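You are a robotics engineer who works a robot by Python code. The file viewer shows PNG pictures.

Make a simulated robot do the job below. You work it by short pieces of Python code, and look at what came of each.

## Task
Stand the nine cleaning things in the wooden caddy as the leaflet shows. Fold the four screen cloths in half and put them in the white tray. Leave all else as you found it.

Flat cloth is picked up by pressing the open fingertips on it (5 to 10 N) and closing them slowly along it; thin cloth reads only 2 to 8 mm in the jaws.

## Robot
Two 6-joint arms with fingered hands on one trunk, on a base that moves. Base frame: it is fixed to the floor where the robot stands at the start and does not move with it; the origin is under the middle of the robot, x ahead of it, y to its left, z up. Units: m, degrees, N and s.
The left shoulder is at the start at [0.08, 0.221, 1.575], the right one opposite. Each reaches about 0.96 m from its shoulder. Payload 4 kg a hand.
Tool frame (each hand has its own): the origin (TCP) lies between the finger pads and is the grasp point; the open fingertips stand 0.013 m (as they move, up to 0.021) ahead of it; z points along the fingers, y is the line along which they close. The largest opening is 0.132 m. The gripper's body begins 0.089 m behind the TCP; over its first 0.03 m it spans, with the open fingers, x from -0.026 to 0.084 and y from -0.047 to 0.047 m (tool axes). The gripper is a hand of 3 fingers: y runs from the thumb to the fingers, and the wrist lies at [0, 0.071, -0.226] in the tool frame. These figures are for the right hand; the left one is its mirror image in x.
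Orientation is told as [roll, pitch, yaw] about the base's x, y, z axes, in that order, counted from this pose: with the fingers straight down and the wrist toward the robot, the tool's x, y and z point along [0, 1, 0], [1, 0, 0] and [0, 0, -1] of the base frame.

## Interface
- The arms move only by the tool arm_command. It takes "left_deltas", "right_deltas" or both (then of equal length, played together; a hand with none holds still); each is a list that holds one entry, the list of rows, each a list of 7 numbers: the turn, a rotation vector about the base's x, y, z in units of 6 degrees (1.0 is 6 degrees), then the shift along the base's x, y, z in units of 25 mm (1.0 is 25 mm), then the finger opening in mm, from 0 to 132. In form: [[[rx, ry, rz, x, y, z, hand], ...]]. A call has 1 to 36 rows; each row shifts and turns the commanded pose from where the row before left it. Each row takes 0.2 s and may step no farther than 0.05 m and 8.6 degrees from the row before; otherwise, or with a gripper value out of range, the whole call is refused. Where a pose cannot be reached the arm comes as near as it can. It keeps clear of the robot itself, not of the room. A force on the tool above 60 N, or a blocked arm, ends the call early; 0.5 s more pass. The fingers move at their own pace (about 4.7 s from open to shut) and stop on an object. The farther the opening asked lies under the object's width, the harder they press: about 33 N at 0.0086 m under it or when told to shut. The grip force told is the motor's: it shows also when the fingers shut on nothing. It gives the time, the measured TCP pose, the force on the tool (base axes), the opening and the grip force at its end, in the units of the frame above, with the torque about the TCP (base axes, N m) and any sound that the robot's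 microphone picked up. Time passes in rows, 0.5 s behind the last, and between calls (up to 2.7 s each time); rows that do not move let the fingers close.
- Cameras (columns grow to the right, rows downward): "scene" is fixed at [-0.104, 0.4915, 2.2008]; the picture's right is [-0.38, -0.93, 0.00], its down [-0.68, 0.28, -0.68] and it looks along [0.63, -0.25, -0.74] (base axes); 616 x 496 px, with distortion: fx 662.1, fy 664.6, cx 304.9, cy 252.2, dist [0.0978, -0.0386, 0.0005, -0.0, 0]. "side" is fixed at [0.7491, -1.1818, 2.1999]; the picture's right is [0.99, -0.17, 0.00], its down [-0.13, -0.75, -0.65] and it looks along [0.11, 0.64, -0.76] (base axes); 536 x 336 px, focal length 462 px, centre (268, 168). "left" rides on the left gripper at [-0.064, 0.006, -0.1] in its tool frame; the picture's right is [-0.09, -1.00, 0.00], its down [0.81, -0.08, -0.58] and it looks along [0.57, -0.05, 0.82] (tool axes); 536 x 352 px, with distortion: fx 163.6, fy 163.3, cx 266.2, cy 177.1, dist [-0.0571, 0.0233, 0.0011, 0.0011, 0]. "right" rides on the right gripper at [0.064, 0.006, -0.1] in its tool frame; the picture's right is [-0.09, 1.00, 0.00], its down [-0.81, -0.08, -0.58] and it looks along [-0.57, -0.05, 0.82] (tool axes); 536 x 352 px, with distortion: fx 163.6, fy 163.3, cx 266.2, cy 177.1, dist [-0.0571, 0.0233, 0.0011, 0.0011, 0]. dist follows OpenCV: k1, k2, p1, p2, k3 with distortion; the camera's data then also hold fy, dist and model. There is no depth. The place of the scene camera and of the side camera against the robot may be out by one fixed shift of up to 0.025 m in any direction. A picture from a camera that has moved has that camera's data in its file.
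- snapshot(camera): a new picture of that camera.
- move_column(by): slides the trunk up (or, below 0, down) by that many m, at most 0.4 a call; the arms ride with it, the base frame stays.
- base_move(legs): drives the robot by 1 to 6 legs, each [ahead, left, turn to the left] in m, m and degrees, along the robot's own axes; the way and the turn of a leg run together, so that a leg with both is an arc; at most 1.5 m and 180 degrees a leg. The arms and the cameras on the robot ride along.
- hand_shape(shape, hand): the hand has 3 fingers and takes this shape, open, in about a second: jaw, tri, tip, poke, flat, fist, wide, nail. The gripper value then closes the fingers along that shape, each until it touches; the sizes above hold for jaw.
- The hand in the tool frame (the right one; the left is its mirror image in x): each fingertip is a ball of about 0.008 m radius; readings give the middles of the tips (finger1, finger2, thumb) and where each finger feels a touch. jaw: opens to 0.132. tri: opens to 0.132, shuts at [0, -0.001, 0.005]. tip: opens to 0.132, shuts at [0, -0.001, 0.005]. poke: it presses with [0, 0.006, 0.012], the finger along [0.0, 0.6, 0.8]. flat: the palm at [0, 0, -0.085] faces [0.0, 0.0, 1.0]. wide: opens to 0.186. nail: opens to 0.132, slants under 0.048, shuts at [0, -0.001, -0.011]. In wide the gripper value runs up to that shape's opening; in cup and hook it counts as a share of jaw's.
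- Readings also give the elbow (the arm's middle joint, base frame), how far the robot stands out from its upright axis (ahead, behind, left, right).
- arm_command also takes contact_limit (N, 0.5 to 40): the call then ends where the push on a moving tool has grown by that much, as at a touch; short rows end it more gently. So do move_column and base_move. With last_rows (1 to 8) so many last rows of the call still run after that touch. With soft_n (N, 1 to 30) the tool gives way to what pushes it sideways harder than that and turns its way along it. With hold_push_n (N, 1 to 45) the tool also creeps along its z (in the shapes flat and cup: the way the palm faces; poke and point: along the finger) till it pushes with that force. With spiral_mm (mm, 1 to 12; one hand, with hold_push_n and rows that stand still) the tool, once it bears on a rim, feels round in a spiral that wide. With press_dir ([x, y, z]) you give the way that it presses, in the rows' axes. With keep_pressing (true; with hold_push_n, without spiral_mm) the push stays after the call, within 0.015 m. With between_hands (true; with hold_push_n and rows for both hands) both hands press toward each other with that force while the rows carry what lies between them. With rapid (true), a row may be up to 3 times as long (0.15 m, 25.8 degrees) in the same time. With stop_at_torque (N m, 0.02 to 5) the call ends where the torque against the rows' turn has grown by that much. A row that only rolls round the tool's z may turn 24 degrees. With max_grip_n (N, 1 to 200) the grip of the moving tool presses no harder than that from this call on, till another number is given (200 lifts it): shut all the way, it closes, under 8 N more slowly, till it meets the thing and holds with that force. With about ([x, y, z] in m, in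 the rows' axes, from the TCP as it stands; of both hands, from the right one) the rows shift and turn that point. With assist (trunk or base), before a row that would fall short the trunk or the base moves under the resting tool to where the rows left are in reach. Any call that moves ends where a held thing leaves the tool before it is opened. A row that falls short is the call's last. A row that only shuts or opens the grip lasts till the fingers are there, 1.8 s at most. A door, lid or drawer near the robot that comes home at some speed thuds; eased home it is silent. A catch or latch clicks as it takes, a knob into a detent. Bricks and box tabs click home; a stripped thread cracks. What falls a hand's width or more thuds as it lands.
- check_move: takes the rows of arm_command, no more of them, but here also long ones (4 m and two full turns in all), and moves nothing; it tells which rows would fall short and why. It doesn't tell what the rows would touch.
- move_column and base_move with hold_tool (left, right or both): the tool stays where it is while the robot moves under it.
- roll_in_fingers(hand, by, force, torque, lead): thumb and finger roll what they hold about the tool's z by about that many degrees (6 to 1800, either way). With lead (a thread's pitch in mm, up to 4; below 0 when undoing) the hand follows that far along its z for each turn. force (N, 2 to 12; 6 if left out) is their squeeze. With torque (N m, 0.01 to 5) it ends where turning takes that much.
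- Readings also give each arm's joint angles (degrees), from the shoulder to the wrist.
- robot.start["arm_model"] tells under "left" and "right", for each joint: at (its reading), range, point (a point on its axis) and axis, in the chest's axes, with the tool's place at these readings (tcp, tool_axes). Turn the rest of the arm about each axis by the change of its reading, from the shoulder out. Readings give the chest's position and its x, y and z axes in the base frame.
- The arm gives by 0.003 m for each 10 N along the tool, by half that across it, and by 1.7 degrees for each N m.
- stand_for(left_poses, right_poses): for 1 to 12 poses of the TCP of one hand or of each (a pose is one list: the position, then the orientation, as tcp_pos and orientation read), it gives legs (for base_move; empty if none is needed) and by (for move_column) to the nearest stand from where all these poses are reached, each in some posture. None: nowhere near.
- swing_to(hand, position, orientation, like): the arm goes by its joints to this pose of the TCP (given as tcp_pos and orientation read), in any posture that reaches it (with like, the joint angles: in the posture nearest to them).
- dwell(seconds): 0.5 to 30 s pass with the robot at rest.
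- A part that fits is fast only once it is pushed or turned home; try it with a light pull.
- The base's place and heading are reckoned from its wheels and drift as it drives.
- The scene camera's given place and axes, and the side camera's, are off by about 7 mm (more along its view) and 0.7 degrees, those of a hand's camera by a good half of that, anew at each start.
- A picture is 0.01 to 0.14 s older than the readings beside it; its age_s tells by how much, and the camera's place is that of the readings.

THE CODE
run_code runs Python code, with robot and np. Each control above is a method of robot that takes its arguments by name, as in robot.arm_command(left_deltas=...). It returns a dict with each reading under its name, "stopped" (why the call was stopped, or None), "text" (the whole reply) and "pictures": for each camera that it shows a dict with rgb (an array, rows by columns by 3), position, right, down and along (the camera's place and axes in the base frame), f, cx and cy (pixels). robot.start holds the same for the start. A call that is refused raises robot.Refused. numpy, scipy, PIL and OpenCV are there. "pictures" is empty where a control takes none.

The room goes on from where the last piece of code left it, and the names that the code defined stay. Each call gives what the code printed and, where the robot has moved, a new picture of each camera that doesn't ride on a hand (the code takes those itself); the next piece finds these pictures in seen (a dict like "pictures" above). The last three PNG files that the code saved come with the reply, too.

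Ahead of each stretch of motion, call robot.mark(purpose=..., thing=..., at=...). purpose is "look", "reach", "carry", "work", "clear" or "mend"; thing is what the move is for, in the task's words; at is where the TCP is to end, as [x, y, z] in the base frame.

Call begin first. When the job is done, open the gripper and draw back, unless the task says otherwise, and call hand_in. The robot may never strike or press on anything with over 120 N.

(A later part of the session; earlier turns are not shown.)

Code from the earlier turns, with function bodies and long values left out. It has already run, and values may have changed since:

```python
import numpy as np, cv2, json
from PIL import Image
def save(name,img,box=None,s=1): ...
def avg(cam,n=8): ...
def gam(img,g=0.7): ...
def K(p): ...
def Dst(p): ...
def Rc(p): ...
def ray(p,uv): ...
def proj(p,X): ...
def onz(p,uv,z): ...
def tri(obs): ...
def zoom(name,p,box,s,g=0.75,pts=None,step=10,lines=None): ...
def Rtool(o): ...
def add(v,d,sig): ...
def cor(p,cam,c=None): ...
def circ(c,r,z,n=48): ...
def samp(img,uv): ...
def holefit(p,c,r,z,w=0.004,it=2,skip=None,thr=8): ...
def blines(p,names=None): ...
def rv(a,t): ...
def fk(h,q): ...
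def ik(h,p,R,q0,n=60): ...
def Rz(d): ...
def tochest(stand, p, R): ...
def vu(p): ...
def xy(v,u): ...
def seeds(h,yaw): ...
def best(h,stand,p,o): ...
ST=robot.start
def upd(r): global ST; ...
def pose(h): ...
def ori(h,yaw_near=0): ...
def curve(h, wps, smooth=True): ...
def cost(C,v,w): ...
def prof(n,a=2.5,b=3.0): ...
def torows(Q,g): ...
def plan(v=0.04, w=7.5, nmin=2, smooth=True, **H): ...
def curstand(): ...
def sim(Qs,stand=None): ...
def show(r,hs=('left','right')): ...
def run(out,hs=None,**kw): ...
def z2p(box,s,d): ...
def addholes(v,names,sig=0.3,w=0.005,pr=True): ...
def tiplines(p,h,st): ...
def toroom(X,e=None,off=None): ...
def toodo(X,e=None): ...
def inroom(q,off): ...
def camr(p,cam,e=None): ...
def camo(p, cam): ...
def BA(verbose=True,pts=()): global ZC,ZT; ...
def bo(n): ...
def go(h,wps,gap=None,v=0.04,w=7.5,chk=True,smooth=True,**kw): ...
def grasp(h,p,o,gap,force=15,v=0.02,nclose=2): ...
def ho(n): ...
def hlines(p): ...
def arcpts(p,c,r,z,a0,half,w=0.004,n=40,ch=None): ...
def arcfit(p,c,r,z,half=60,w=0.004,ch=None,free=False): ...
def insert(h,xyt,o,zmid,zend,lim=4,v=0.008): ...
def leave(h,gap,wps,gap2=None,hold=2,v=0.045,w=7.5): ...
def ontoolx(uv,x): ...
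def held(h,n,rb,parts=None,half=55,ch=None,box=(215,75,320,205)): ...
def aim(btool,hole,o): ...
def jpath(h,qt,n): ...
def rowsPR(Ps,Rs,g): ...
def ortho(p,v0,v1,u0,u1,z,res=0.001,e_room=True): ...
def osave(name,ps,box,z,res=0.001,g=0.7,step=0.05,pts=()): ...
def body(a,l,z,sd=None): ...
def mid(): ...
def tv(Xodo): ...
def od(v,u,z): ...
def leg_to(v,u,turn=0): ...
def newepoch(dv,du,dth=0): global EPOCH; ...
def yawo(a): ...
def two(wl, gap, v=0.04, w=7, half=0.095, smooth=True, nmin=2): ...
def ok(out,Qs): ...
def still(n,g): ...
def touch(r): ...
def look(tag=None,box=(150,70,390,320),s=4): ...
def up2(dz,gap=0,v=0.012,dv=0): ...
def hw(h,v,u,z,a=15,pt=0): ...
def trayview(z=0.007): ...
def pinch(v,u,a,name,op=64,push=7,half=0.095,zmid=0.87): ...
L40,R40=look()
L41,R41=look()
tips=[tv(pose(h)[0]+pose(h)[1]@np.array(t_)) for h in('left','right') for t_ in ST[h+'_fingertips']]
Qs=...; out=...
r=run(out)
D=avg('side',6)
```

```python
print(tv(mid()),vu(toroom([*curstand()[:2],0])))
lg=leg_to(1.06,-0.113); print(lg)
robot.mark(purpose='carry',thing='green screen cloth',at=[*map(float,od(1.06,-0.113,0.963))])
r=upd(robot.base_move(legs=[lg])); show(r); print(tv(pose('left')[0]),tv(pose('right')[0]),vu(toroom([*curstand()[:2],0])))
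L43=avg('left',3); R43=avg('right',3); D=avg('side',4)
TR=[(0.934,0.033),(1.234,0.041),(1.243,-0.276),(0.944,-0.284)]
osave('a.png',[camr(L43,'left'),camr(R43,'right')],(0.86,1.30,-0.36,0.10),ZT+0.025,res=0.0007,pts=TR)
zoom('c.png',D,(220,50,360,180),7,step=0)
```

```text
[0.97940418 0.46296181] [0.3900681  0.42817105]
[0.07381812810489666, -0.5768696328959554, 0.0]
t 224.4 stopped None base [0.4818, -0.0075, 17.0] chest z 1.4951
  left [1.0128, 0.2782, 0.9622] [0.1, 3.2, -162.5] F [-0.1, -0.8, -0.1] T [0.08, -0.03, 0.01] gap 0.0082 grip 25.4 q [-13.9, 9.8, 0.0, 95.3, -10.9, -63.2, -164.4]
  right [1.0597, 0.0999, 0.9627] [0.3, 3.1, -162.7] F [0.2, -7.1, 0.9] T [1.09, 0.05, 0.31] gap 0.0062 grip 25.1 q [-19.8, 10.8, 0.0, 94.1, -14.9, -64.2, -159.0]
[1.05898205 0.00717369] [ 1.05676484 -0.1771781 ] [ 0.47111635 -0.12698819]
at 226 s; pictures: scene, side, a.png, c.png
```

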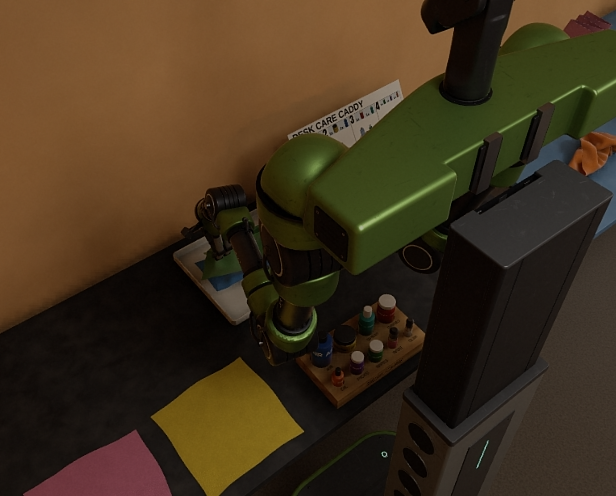

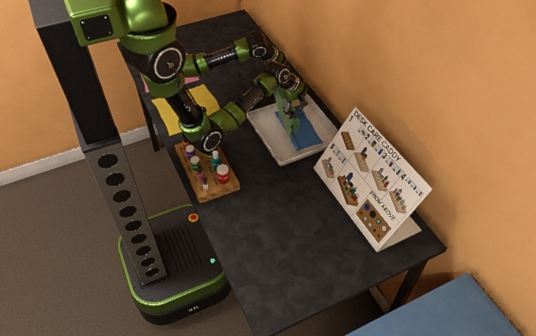

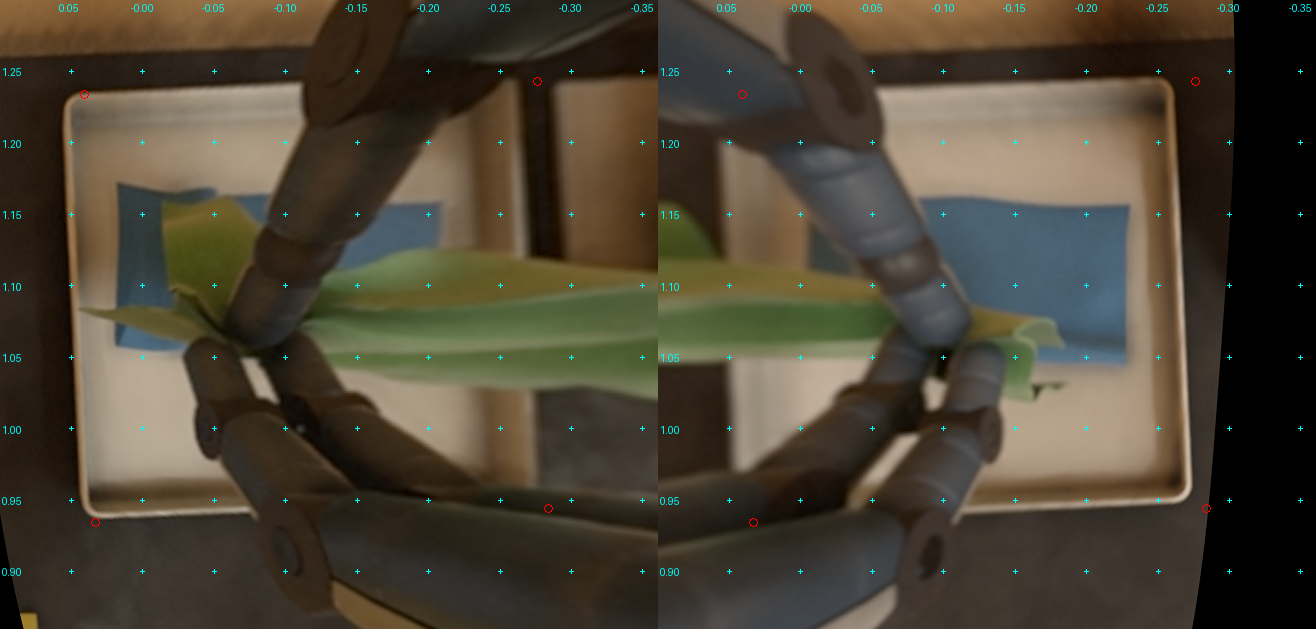

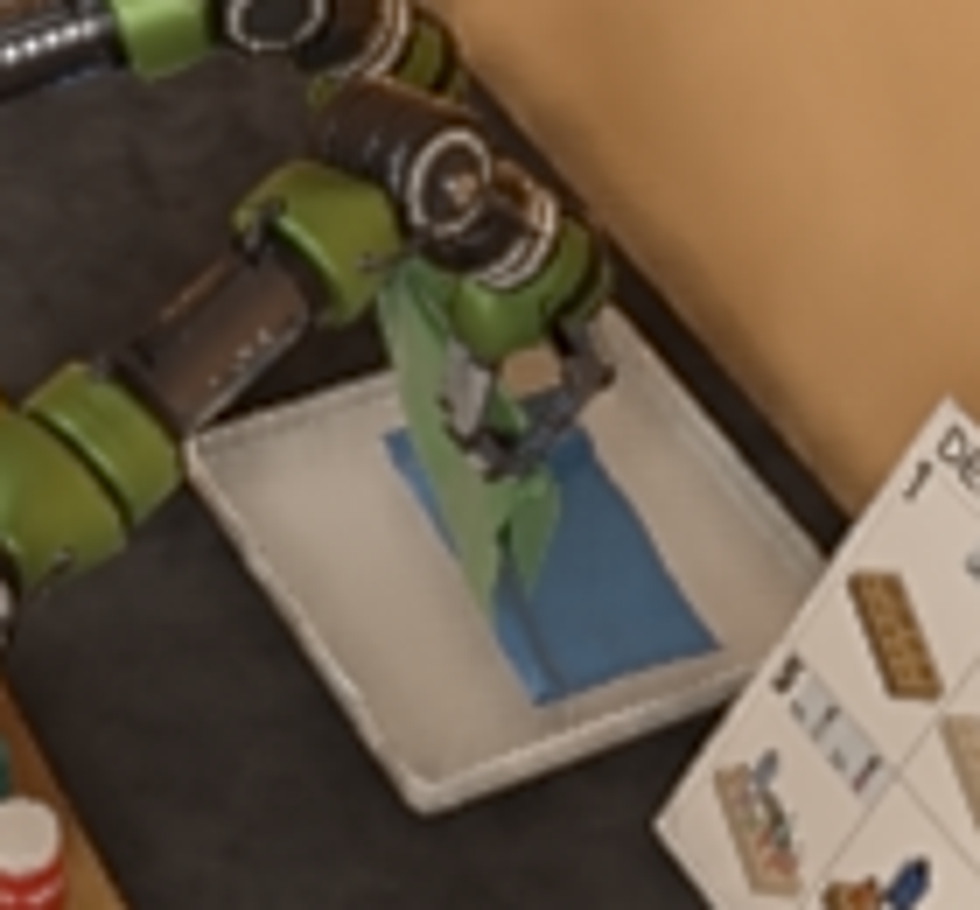

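```python
newepoch(-0.003,-0.013); HF=0.0935
out,Qs=two([(1.14,-0.112,0.957,16.3,11),(1.208,-0.118,0.925,16.5,18)],0,v=0.022,half=HF); sim(Qs); ok(out,Qs)
robot.mark(purpose='work',thing='green screen cloth',at=[*map(float,od(1.112,-0.12,0.838))])
r=run(out)
L44,R44=look(box=(90,20,450,330),s=3)
```

```text
left rows 10 min margin 8 at 0 max err 0.0000 elbow z 1.13 q end [ -14.   26.   60.  -23.  -31. -153.]
right rows 10 min margin 13 at 3 max err 0.0001 elbow z 1.13 q end [ -14.   26.   60.  -23.  -31. -153.]
t 231.3 stopped None base [0.4818, -0.0077, 17.0] chest z 1.4951
  left [1.1628, 0.298, 0.9247] [0.0, 18.0, -163.4] F [-0.2, -2.8, -0.4] T [0.15, -0.14, 0.09] gap 0.0082 grip 25.1 q [-13.8, 26.1, 0.0, 60.9, -22.2, -31.5, -153.7]
  right [1.2168, 0.1198, 0.9244] [-0.2, 18.0, -163.2] F [-0.1, -4.7, 0.7] T [0.82, 0.12, 0.59] gap 0.006 grip 24.7 q [-13.5, 25.9, 0.0, 61.2, -22.3, -31.7, -153.3]
at 232 s; pictures: scene, side, a.png, b.png
```

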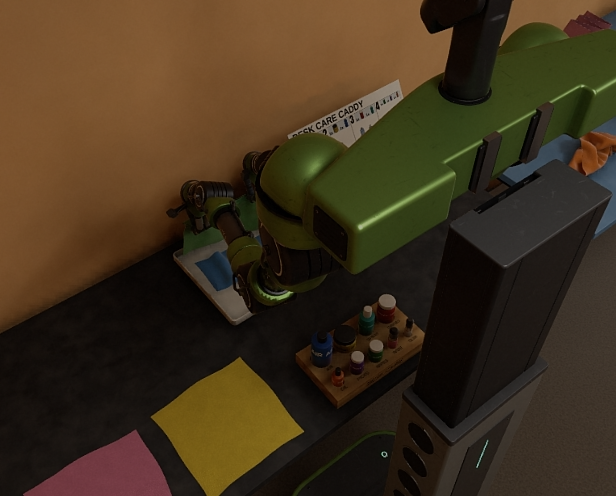

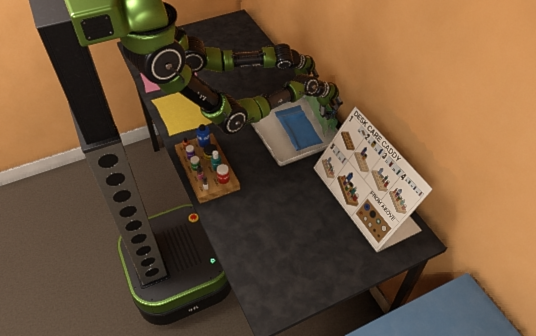

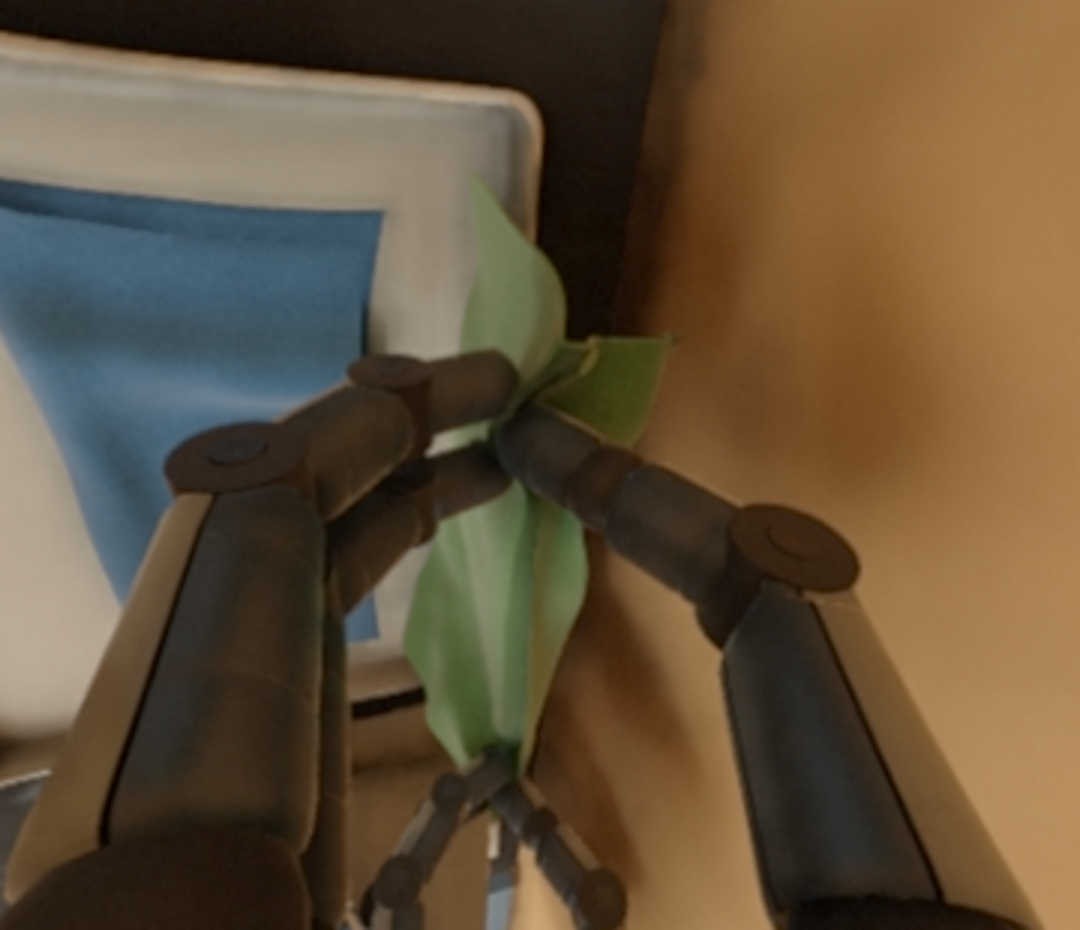

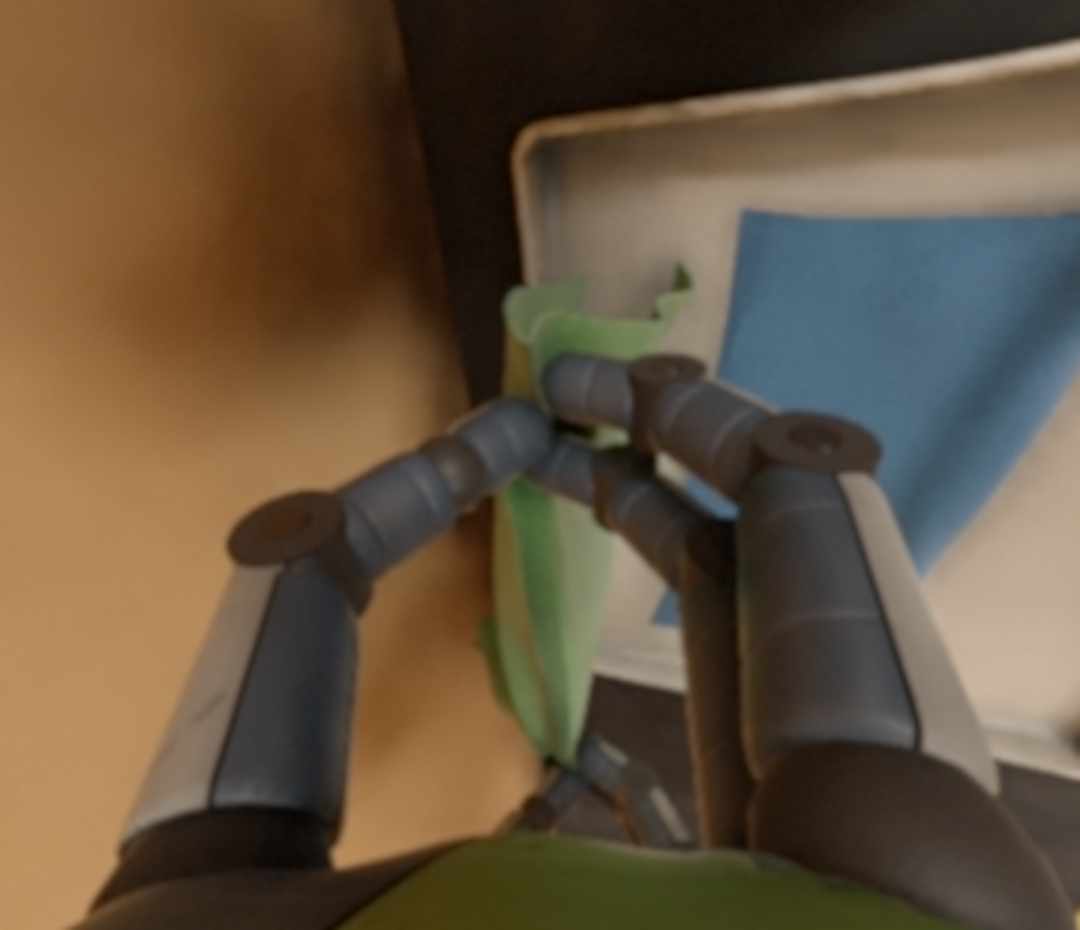

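```python
out,Qs=two([(1.187,-0.118,0.899,16.5,21),(1.147,-0.119,0.866,16.5,26),(1.108,-0.12,0.841,16.5,30)],0,v=0.012,half=HF-0.001); sim(Qs); ok(out,Qs)
r=run(out)
def heldview():
    L=avg('left',4); R=avg('right',4); D=avg('side',6); S=avg('scene',4); tp=[tv(pose(h)[0]) for h in('left','right')]
    osave('a.png',[camr(L,'left'),camr(R,'right')],(0.92,1.26,-0.30,0.06),ZT+0.008,res=0.0005,pts=tp,g=0.6)
    osave('b.png',[camr(S,'scene'),camr(D,'side')],(0.92,1.26,-0.30,0.06),ZT+0.008,res=0.0005,pts=tp,g=0.6)
    a=gam(L['f32'],.7)[60:260,170:370]; b=gam(R['f32'],.7)[60:260,170:370]; save('c.png',np.hstack([a,b]),None,3.5); return L,R,S,D
L45,R45,S45,D45=heldview()
```

```text
left rows 14 min margin 19 at 0 max err 0.0001 elbow z 1.13 q end [ -18.    8.   67.  -73.  -18. -102.]
right rows 14 min margin 19 at 0 max err 0.0001 elbow z 1.13 q end [ -19.    8.   67.  -73.  -18. -101.]
t 238.1 stopped None base [0.4818, -0.0077, 17.0] chest z 1.4951
  left [1.0664, 0.2705, 0.8415] [0.1, 29.7, -162.7] F [0.0, -2.2, 0.3] T [0.13, 0.03, 0.15] gap 0.0079 grip 25.1 q [-18.3, 7.7, 0.0, 67.3, -70.9, -18.3, -103.4]
  right [1.1203, 0.0936, 0.8419] [0.2, 29.7, -163.0] F [0.8, -4.9, -0.2] T [0.71, 0.13, 0.7] gap 0.006 grip 24.6 q [-18.5, 7.7, 0.0, 67.3, -71.0, -18.6, -103.5]
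at 240 s; pictures: scene, side, a.png, b.png, c.png
```

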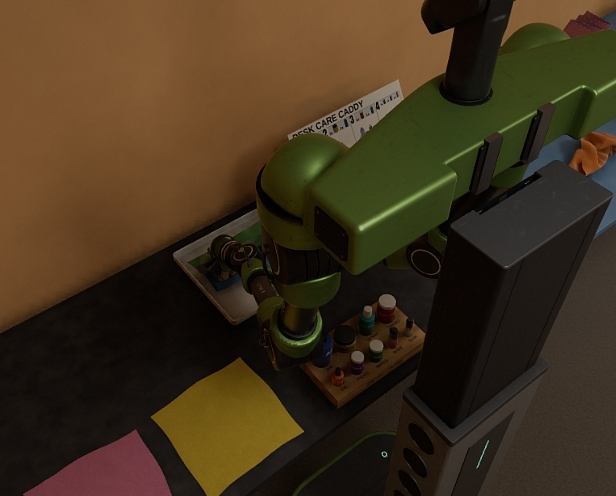

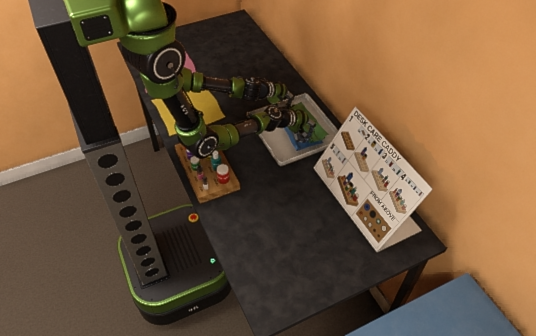

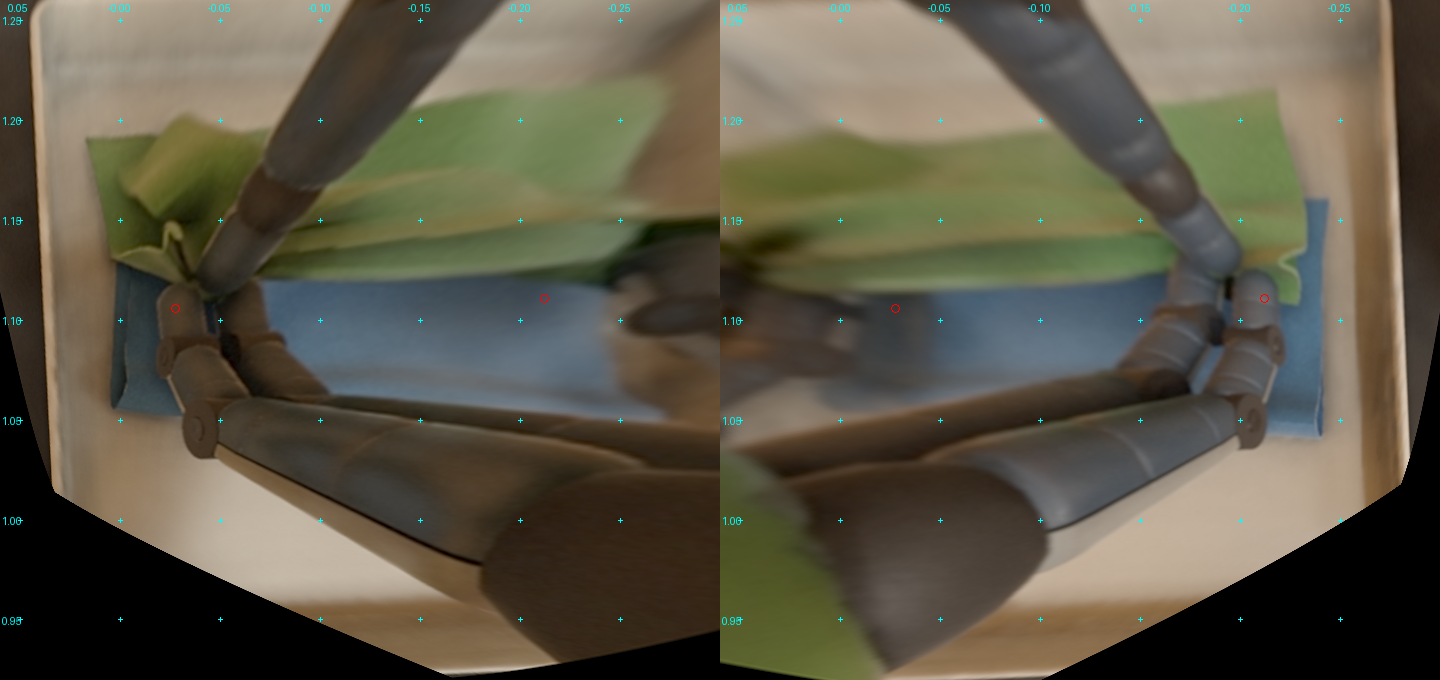

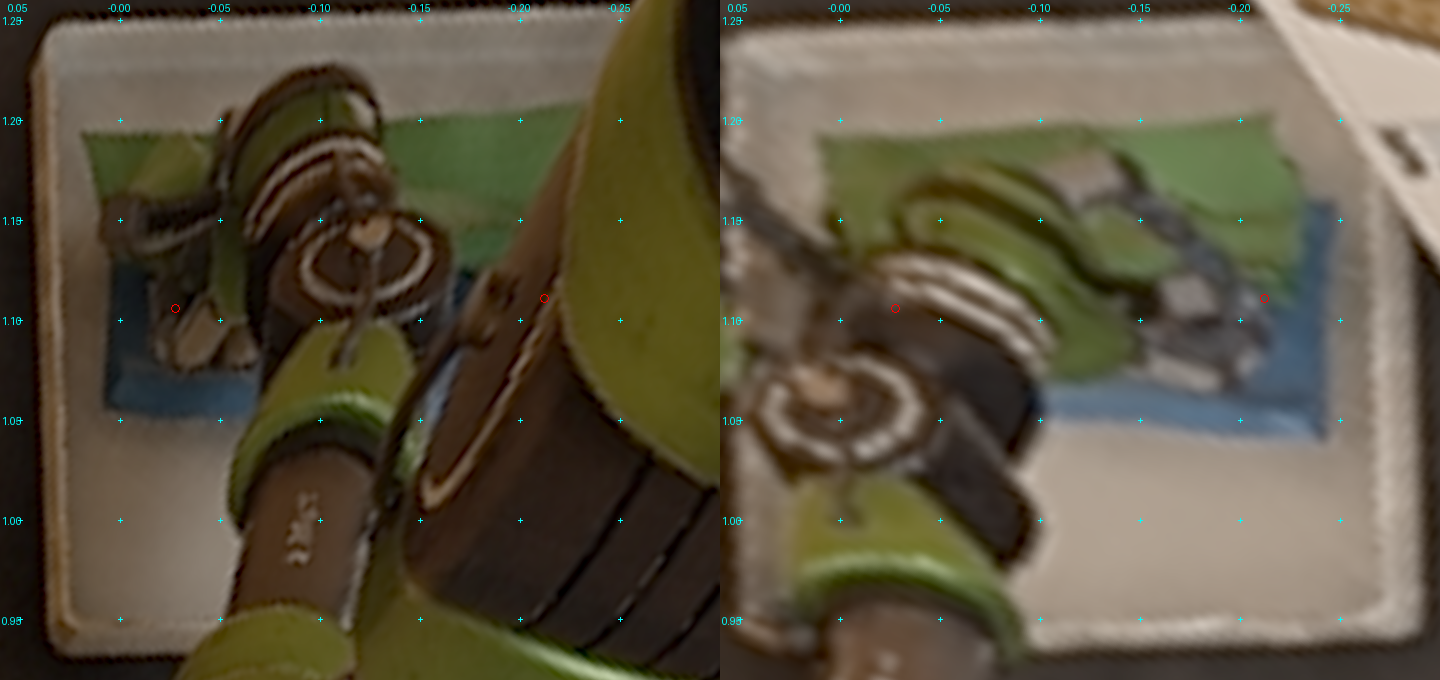

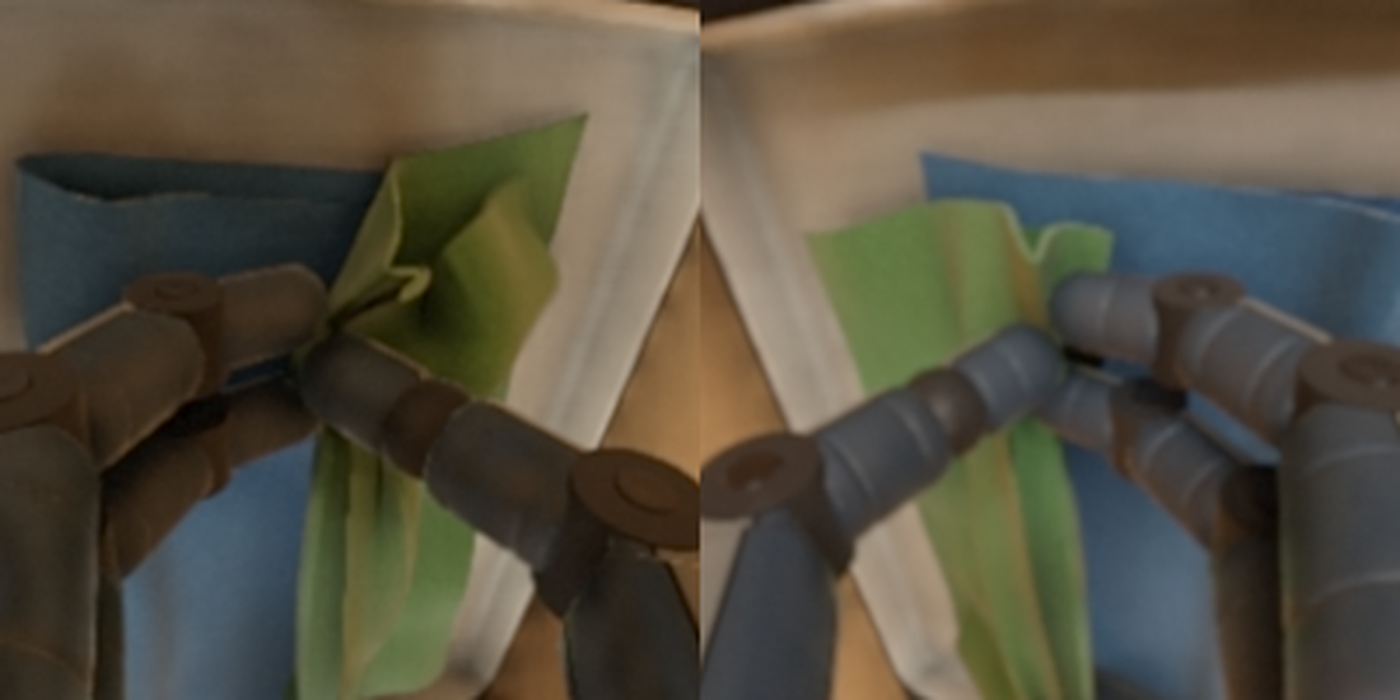

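```python
def release(wl,gap2=64,name=''):
    out,Qs=two(wl,26,v=0.013,w=4.5,half=HF)
    for h in('left','right'):
        rows=out[h+'_deltas'][0]
        for i,rw in enumerate(rows):
            if Qs[h][i,2]>0.865: rw[6]=float(gap2)
        out[h+'_deltas'][0]=still(1,26)+rows
    sim(Qs); ok(out,Qs); w=wl[-1]
    robot.mark(purpose='clear',thing=name,at=[*map(float,od(w[0],w[1],w[2]))]); return run(out)
r=release([(1.097,-0.12,0.839,16.5,23),(1.072,-0.12,0.837,16.5,9),(1.04,-0.12,0.839,16.5,0),(1.022,-0.12,0.885,16,0),(1.0,-0.12,0.95,15.8,0)],name='green screen cloth')
L46,R46,S46,D46=trayview(0.01)
```

```text
left rows 19 min margin 10 at 19 max err 0.0001 elbow z 1.12 q end [ -18.    4.  101.  -12.  -67. -162.]
right rows 19 min margin 13 at 19 max err 0.0001 elbow z 1.12 q end [ -19.    4.  101.  -14.  -67. -159.]
t 244.8 stopped None base [0.4818, -0.0077, 17.0] chest z 1.4951
  left [0.9631, 0.2432, 0.9498] [0.0, 0.5, -163.6] F [-0.2, 0.0, -0.8] T [0.01, -0.06, -0.01] gap 0.0634 grip 0.1 q [-17.9, 3.5, 0.0, 101.6, -12.2, -66.3, -161.8]
  right [1.0158, 0.0627, 0.9495] [-0.1, 0.5, -163.5] F [-0.1, -6.3, 0.2] T [0.96, -0.02, 0.25] gap 0.0634 grip 0.0 q [-19.0, 3.5, 0.0, 101.6, -13.6, -66.7, -159.4]
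at 245 s; pictures: scene, side, a.png, b.png, c.png
```

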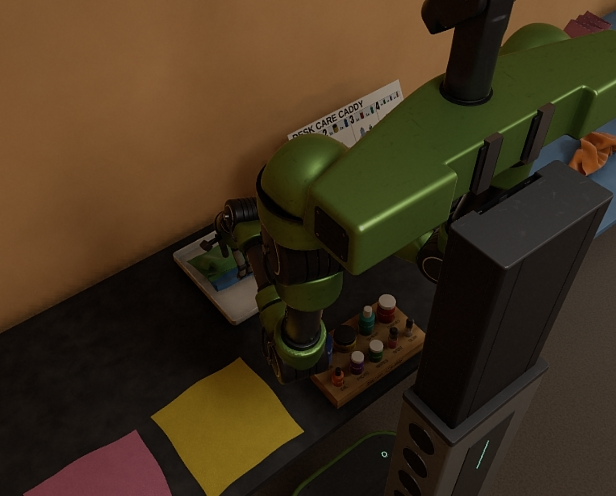

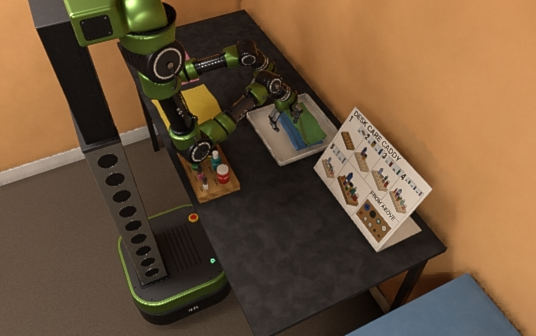

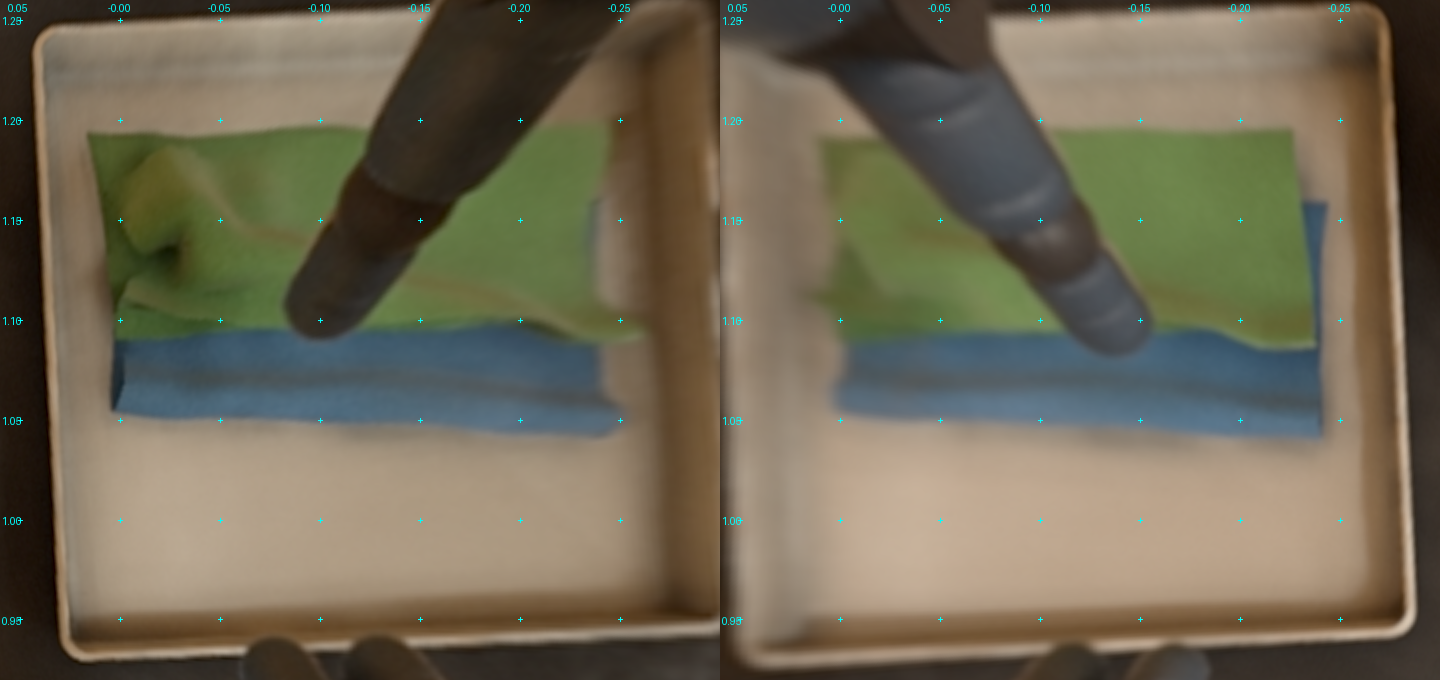

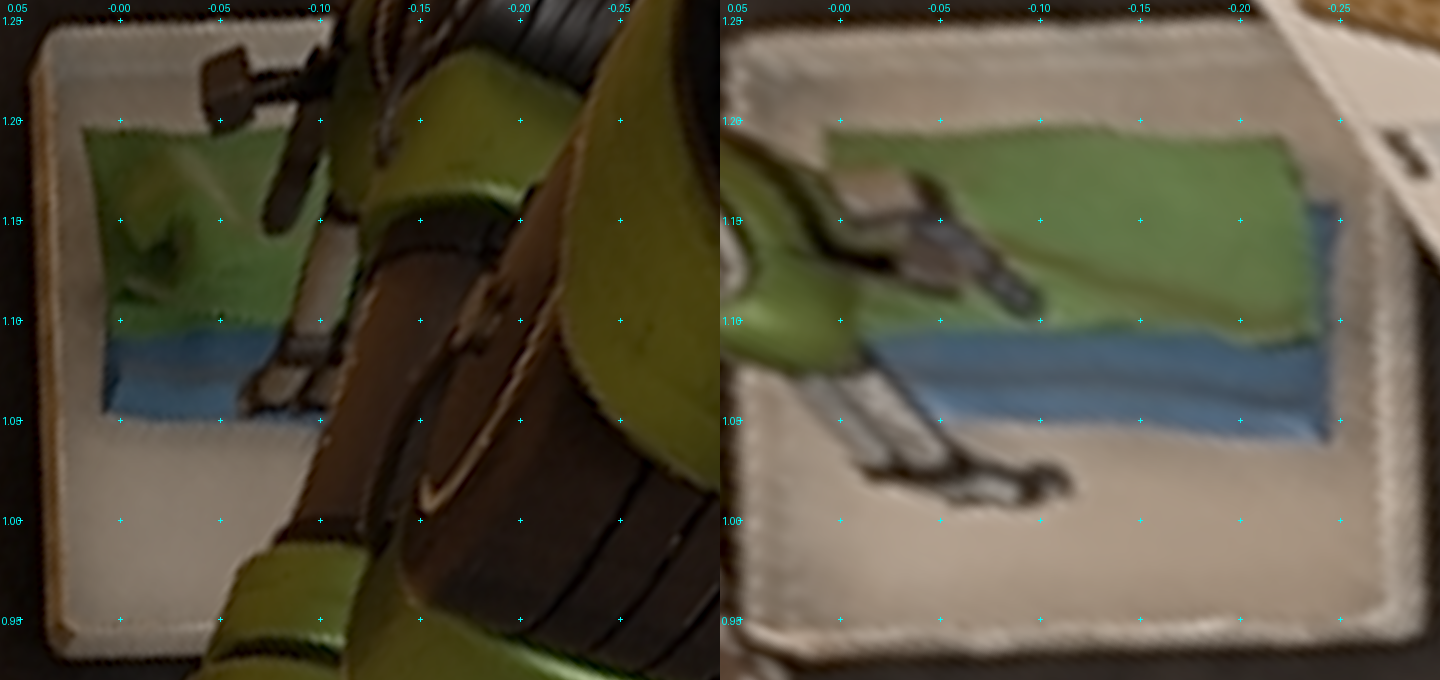

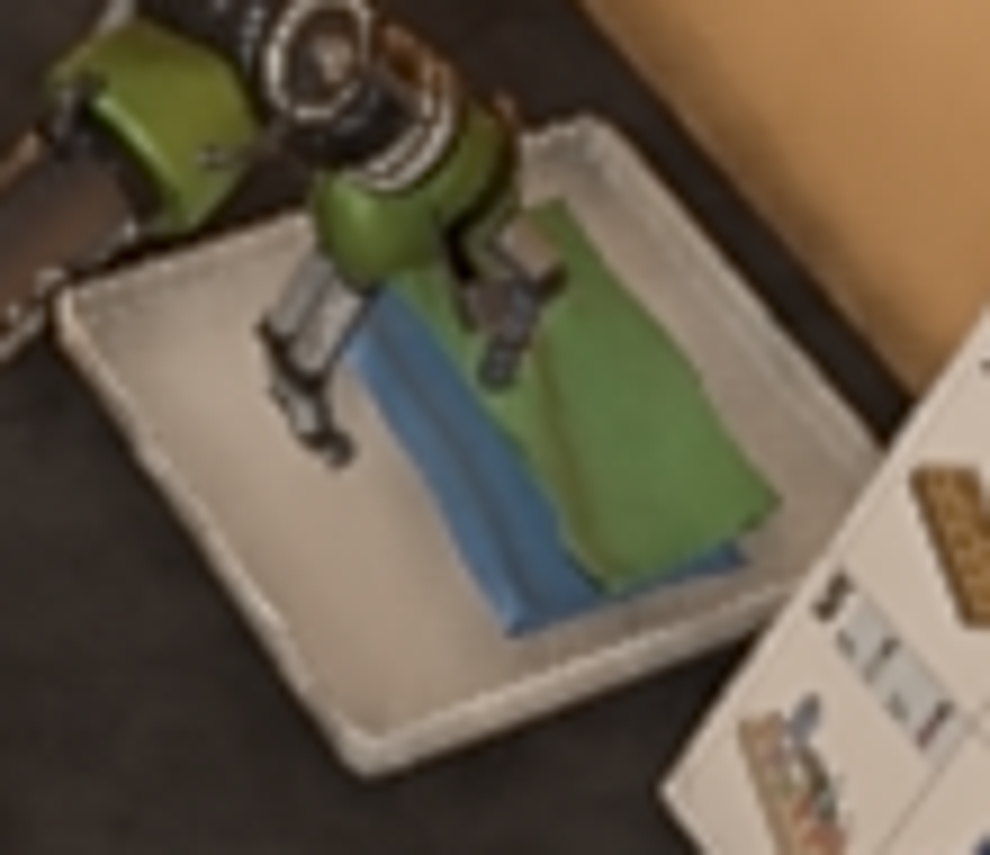

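```python
L46=avg('left',12); R46=avg('right',12); S46=avg('scene',12)
def zoomc(name,p,box,s,lo=2,hi=98):
    im=p['f32'][box[1]:box[3],box[0]:box[2]].astype(np.float32); im=cv2.resize(im,None,fx=s,fy=s,interpolation=cv2.INTER_CUBIC)
    g=im[...,1]; m=(im[...,1]>im[...,0]*1.0)&(im[...,1]>im[...,2]*1.2); a,b=np.percentile(g[m] if m.sum()>100 else g,[lo,hi])
    Image.fromarray((np.clip((im-a*0.7)/(b-a*0.7),0,1)**0.8*255).astype(np.uint8)).save(name)
print(proj(camr(L46,'left'),[[*xy(1.15,0),0.815]]),proj(camr(R46,'right'),[[*xy(1.15,-0.23),0.815]]),proj(camr(S46,'scene'),[[*xy(1.15,0),0.815]]))
zoomc('a.png',L46,(300,70,430,190),9); zoomc('b.png',R46,(100,70,240,250),6); zoomc('c.png',S46,(180,235,235,295),16)
```

```text
[[380.16688276 108.1505607 ]] [[161.58483577 111.43534827]] [[200.85200161 266.93968854]]
at 245 s; pictures: a.png, b.png, c.png
```

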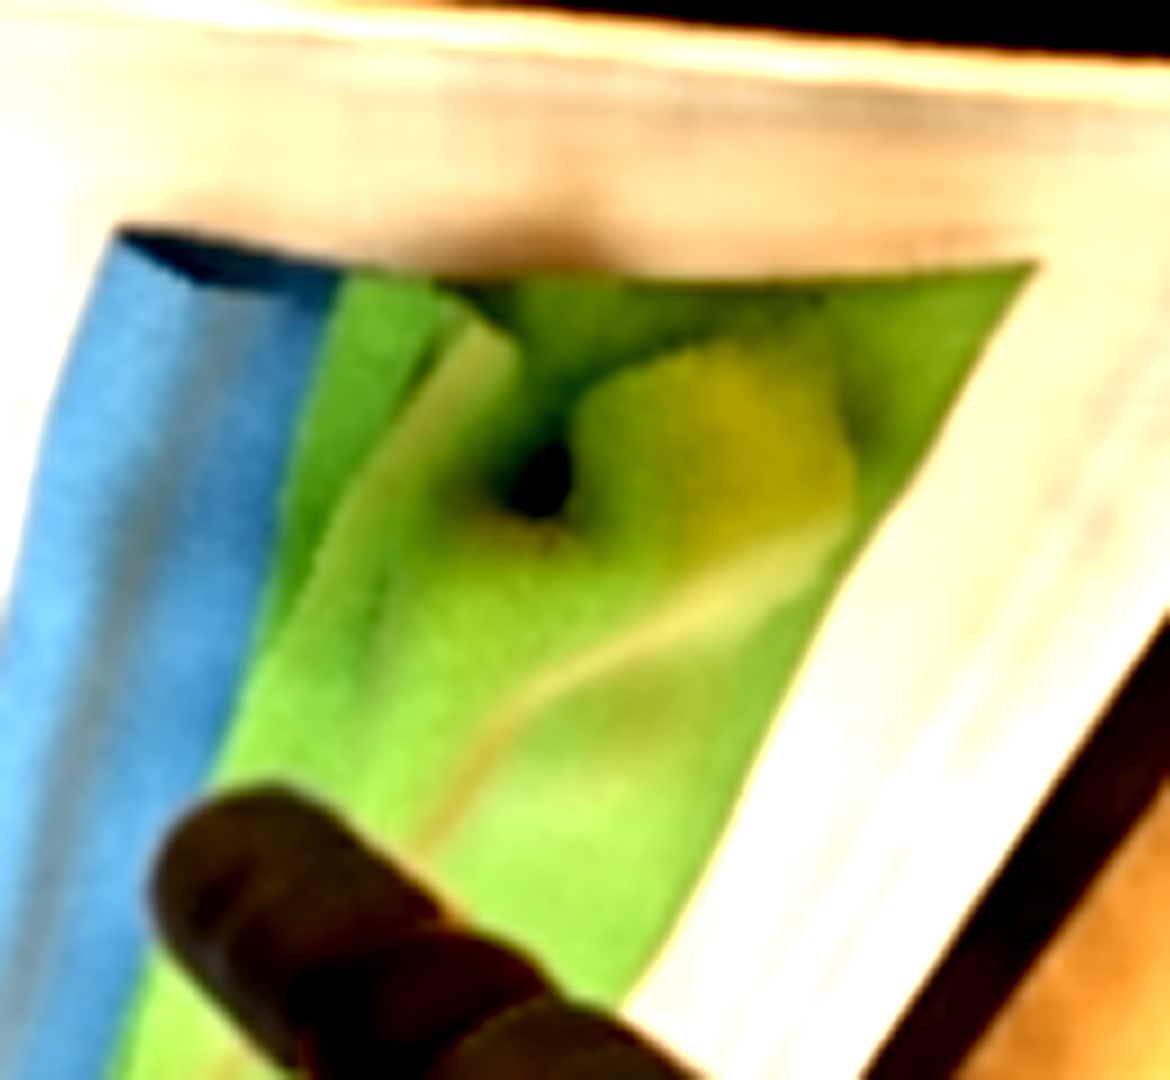

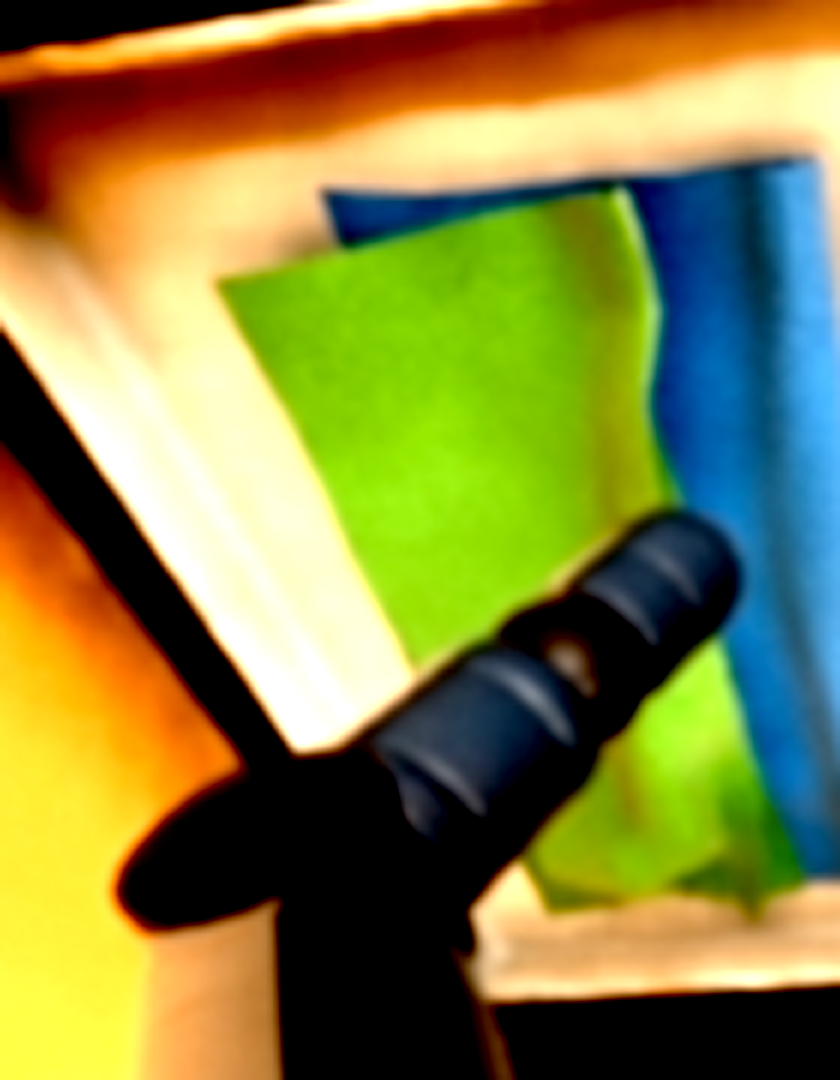

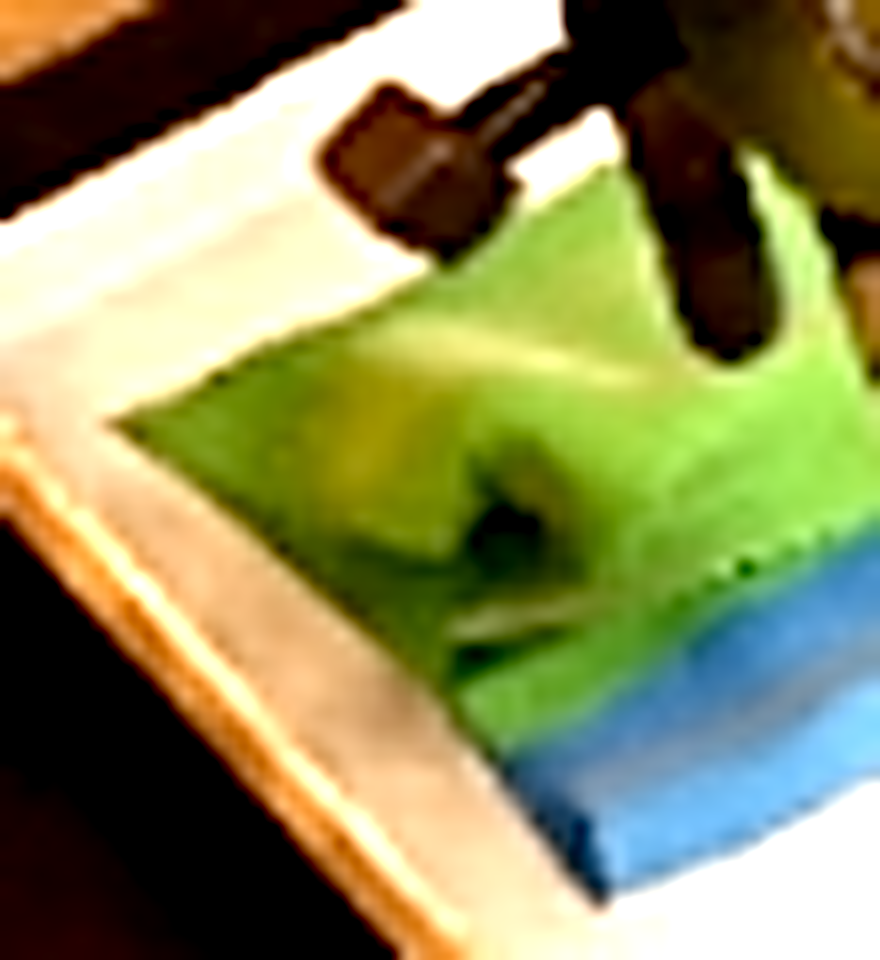

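```python
import inspect
L,R,S,D=trayview(0.012)
print(curstand(), tv(pose('left')[0]), tv(pose('right')[0]), pose('left'), pose('right'))
```

```text
[0.4818, -0.0077, 17.0, 1.4951] [ 0.99876262 -0.02634524] [ 1.00155125 -0.21436057] (array([0.9631, 0.2432, 0.9498]), array([[ 0.28234146, -0.95927745,  0.00837149],
       [-0.95931397, -0.28233071,  0.00246386],
       [-0.        , -0.00872654, -0.99996192]])) (array([1.0158, 0.0627, 0.9495]), array([[ 0.28402952, -0.95878323,  0.00787146],
       [-0.95881395, -0.28400453,  0.00415192],
       [-0.00174526, -0.00872654, -0.9999604 ]]))
at 245 s; pictures: a.png, b.png, c.png
```

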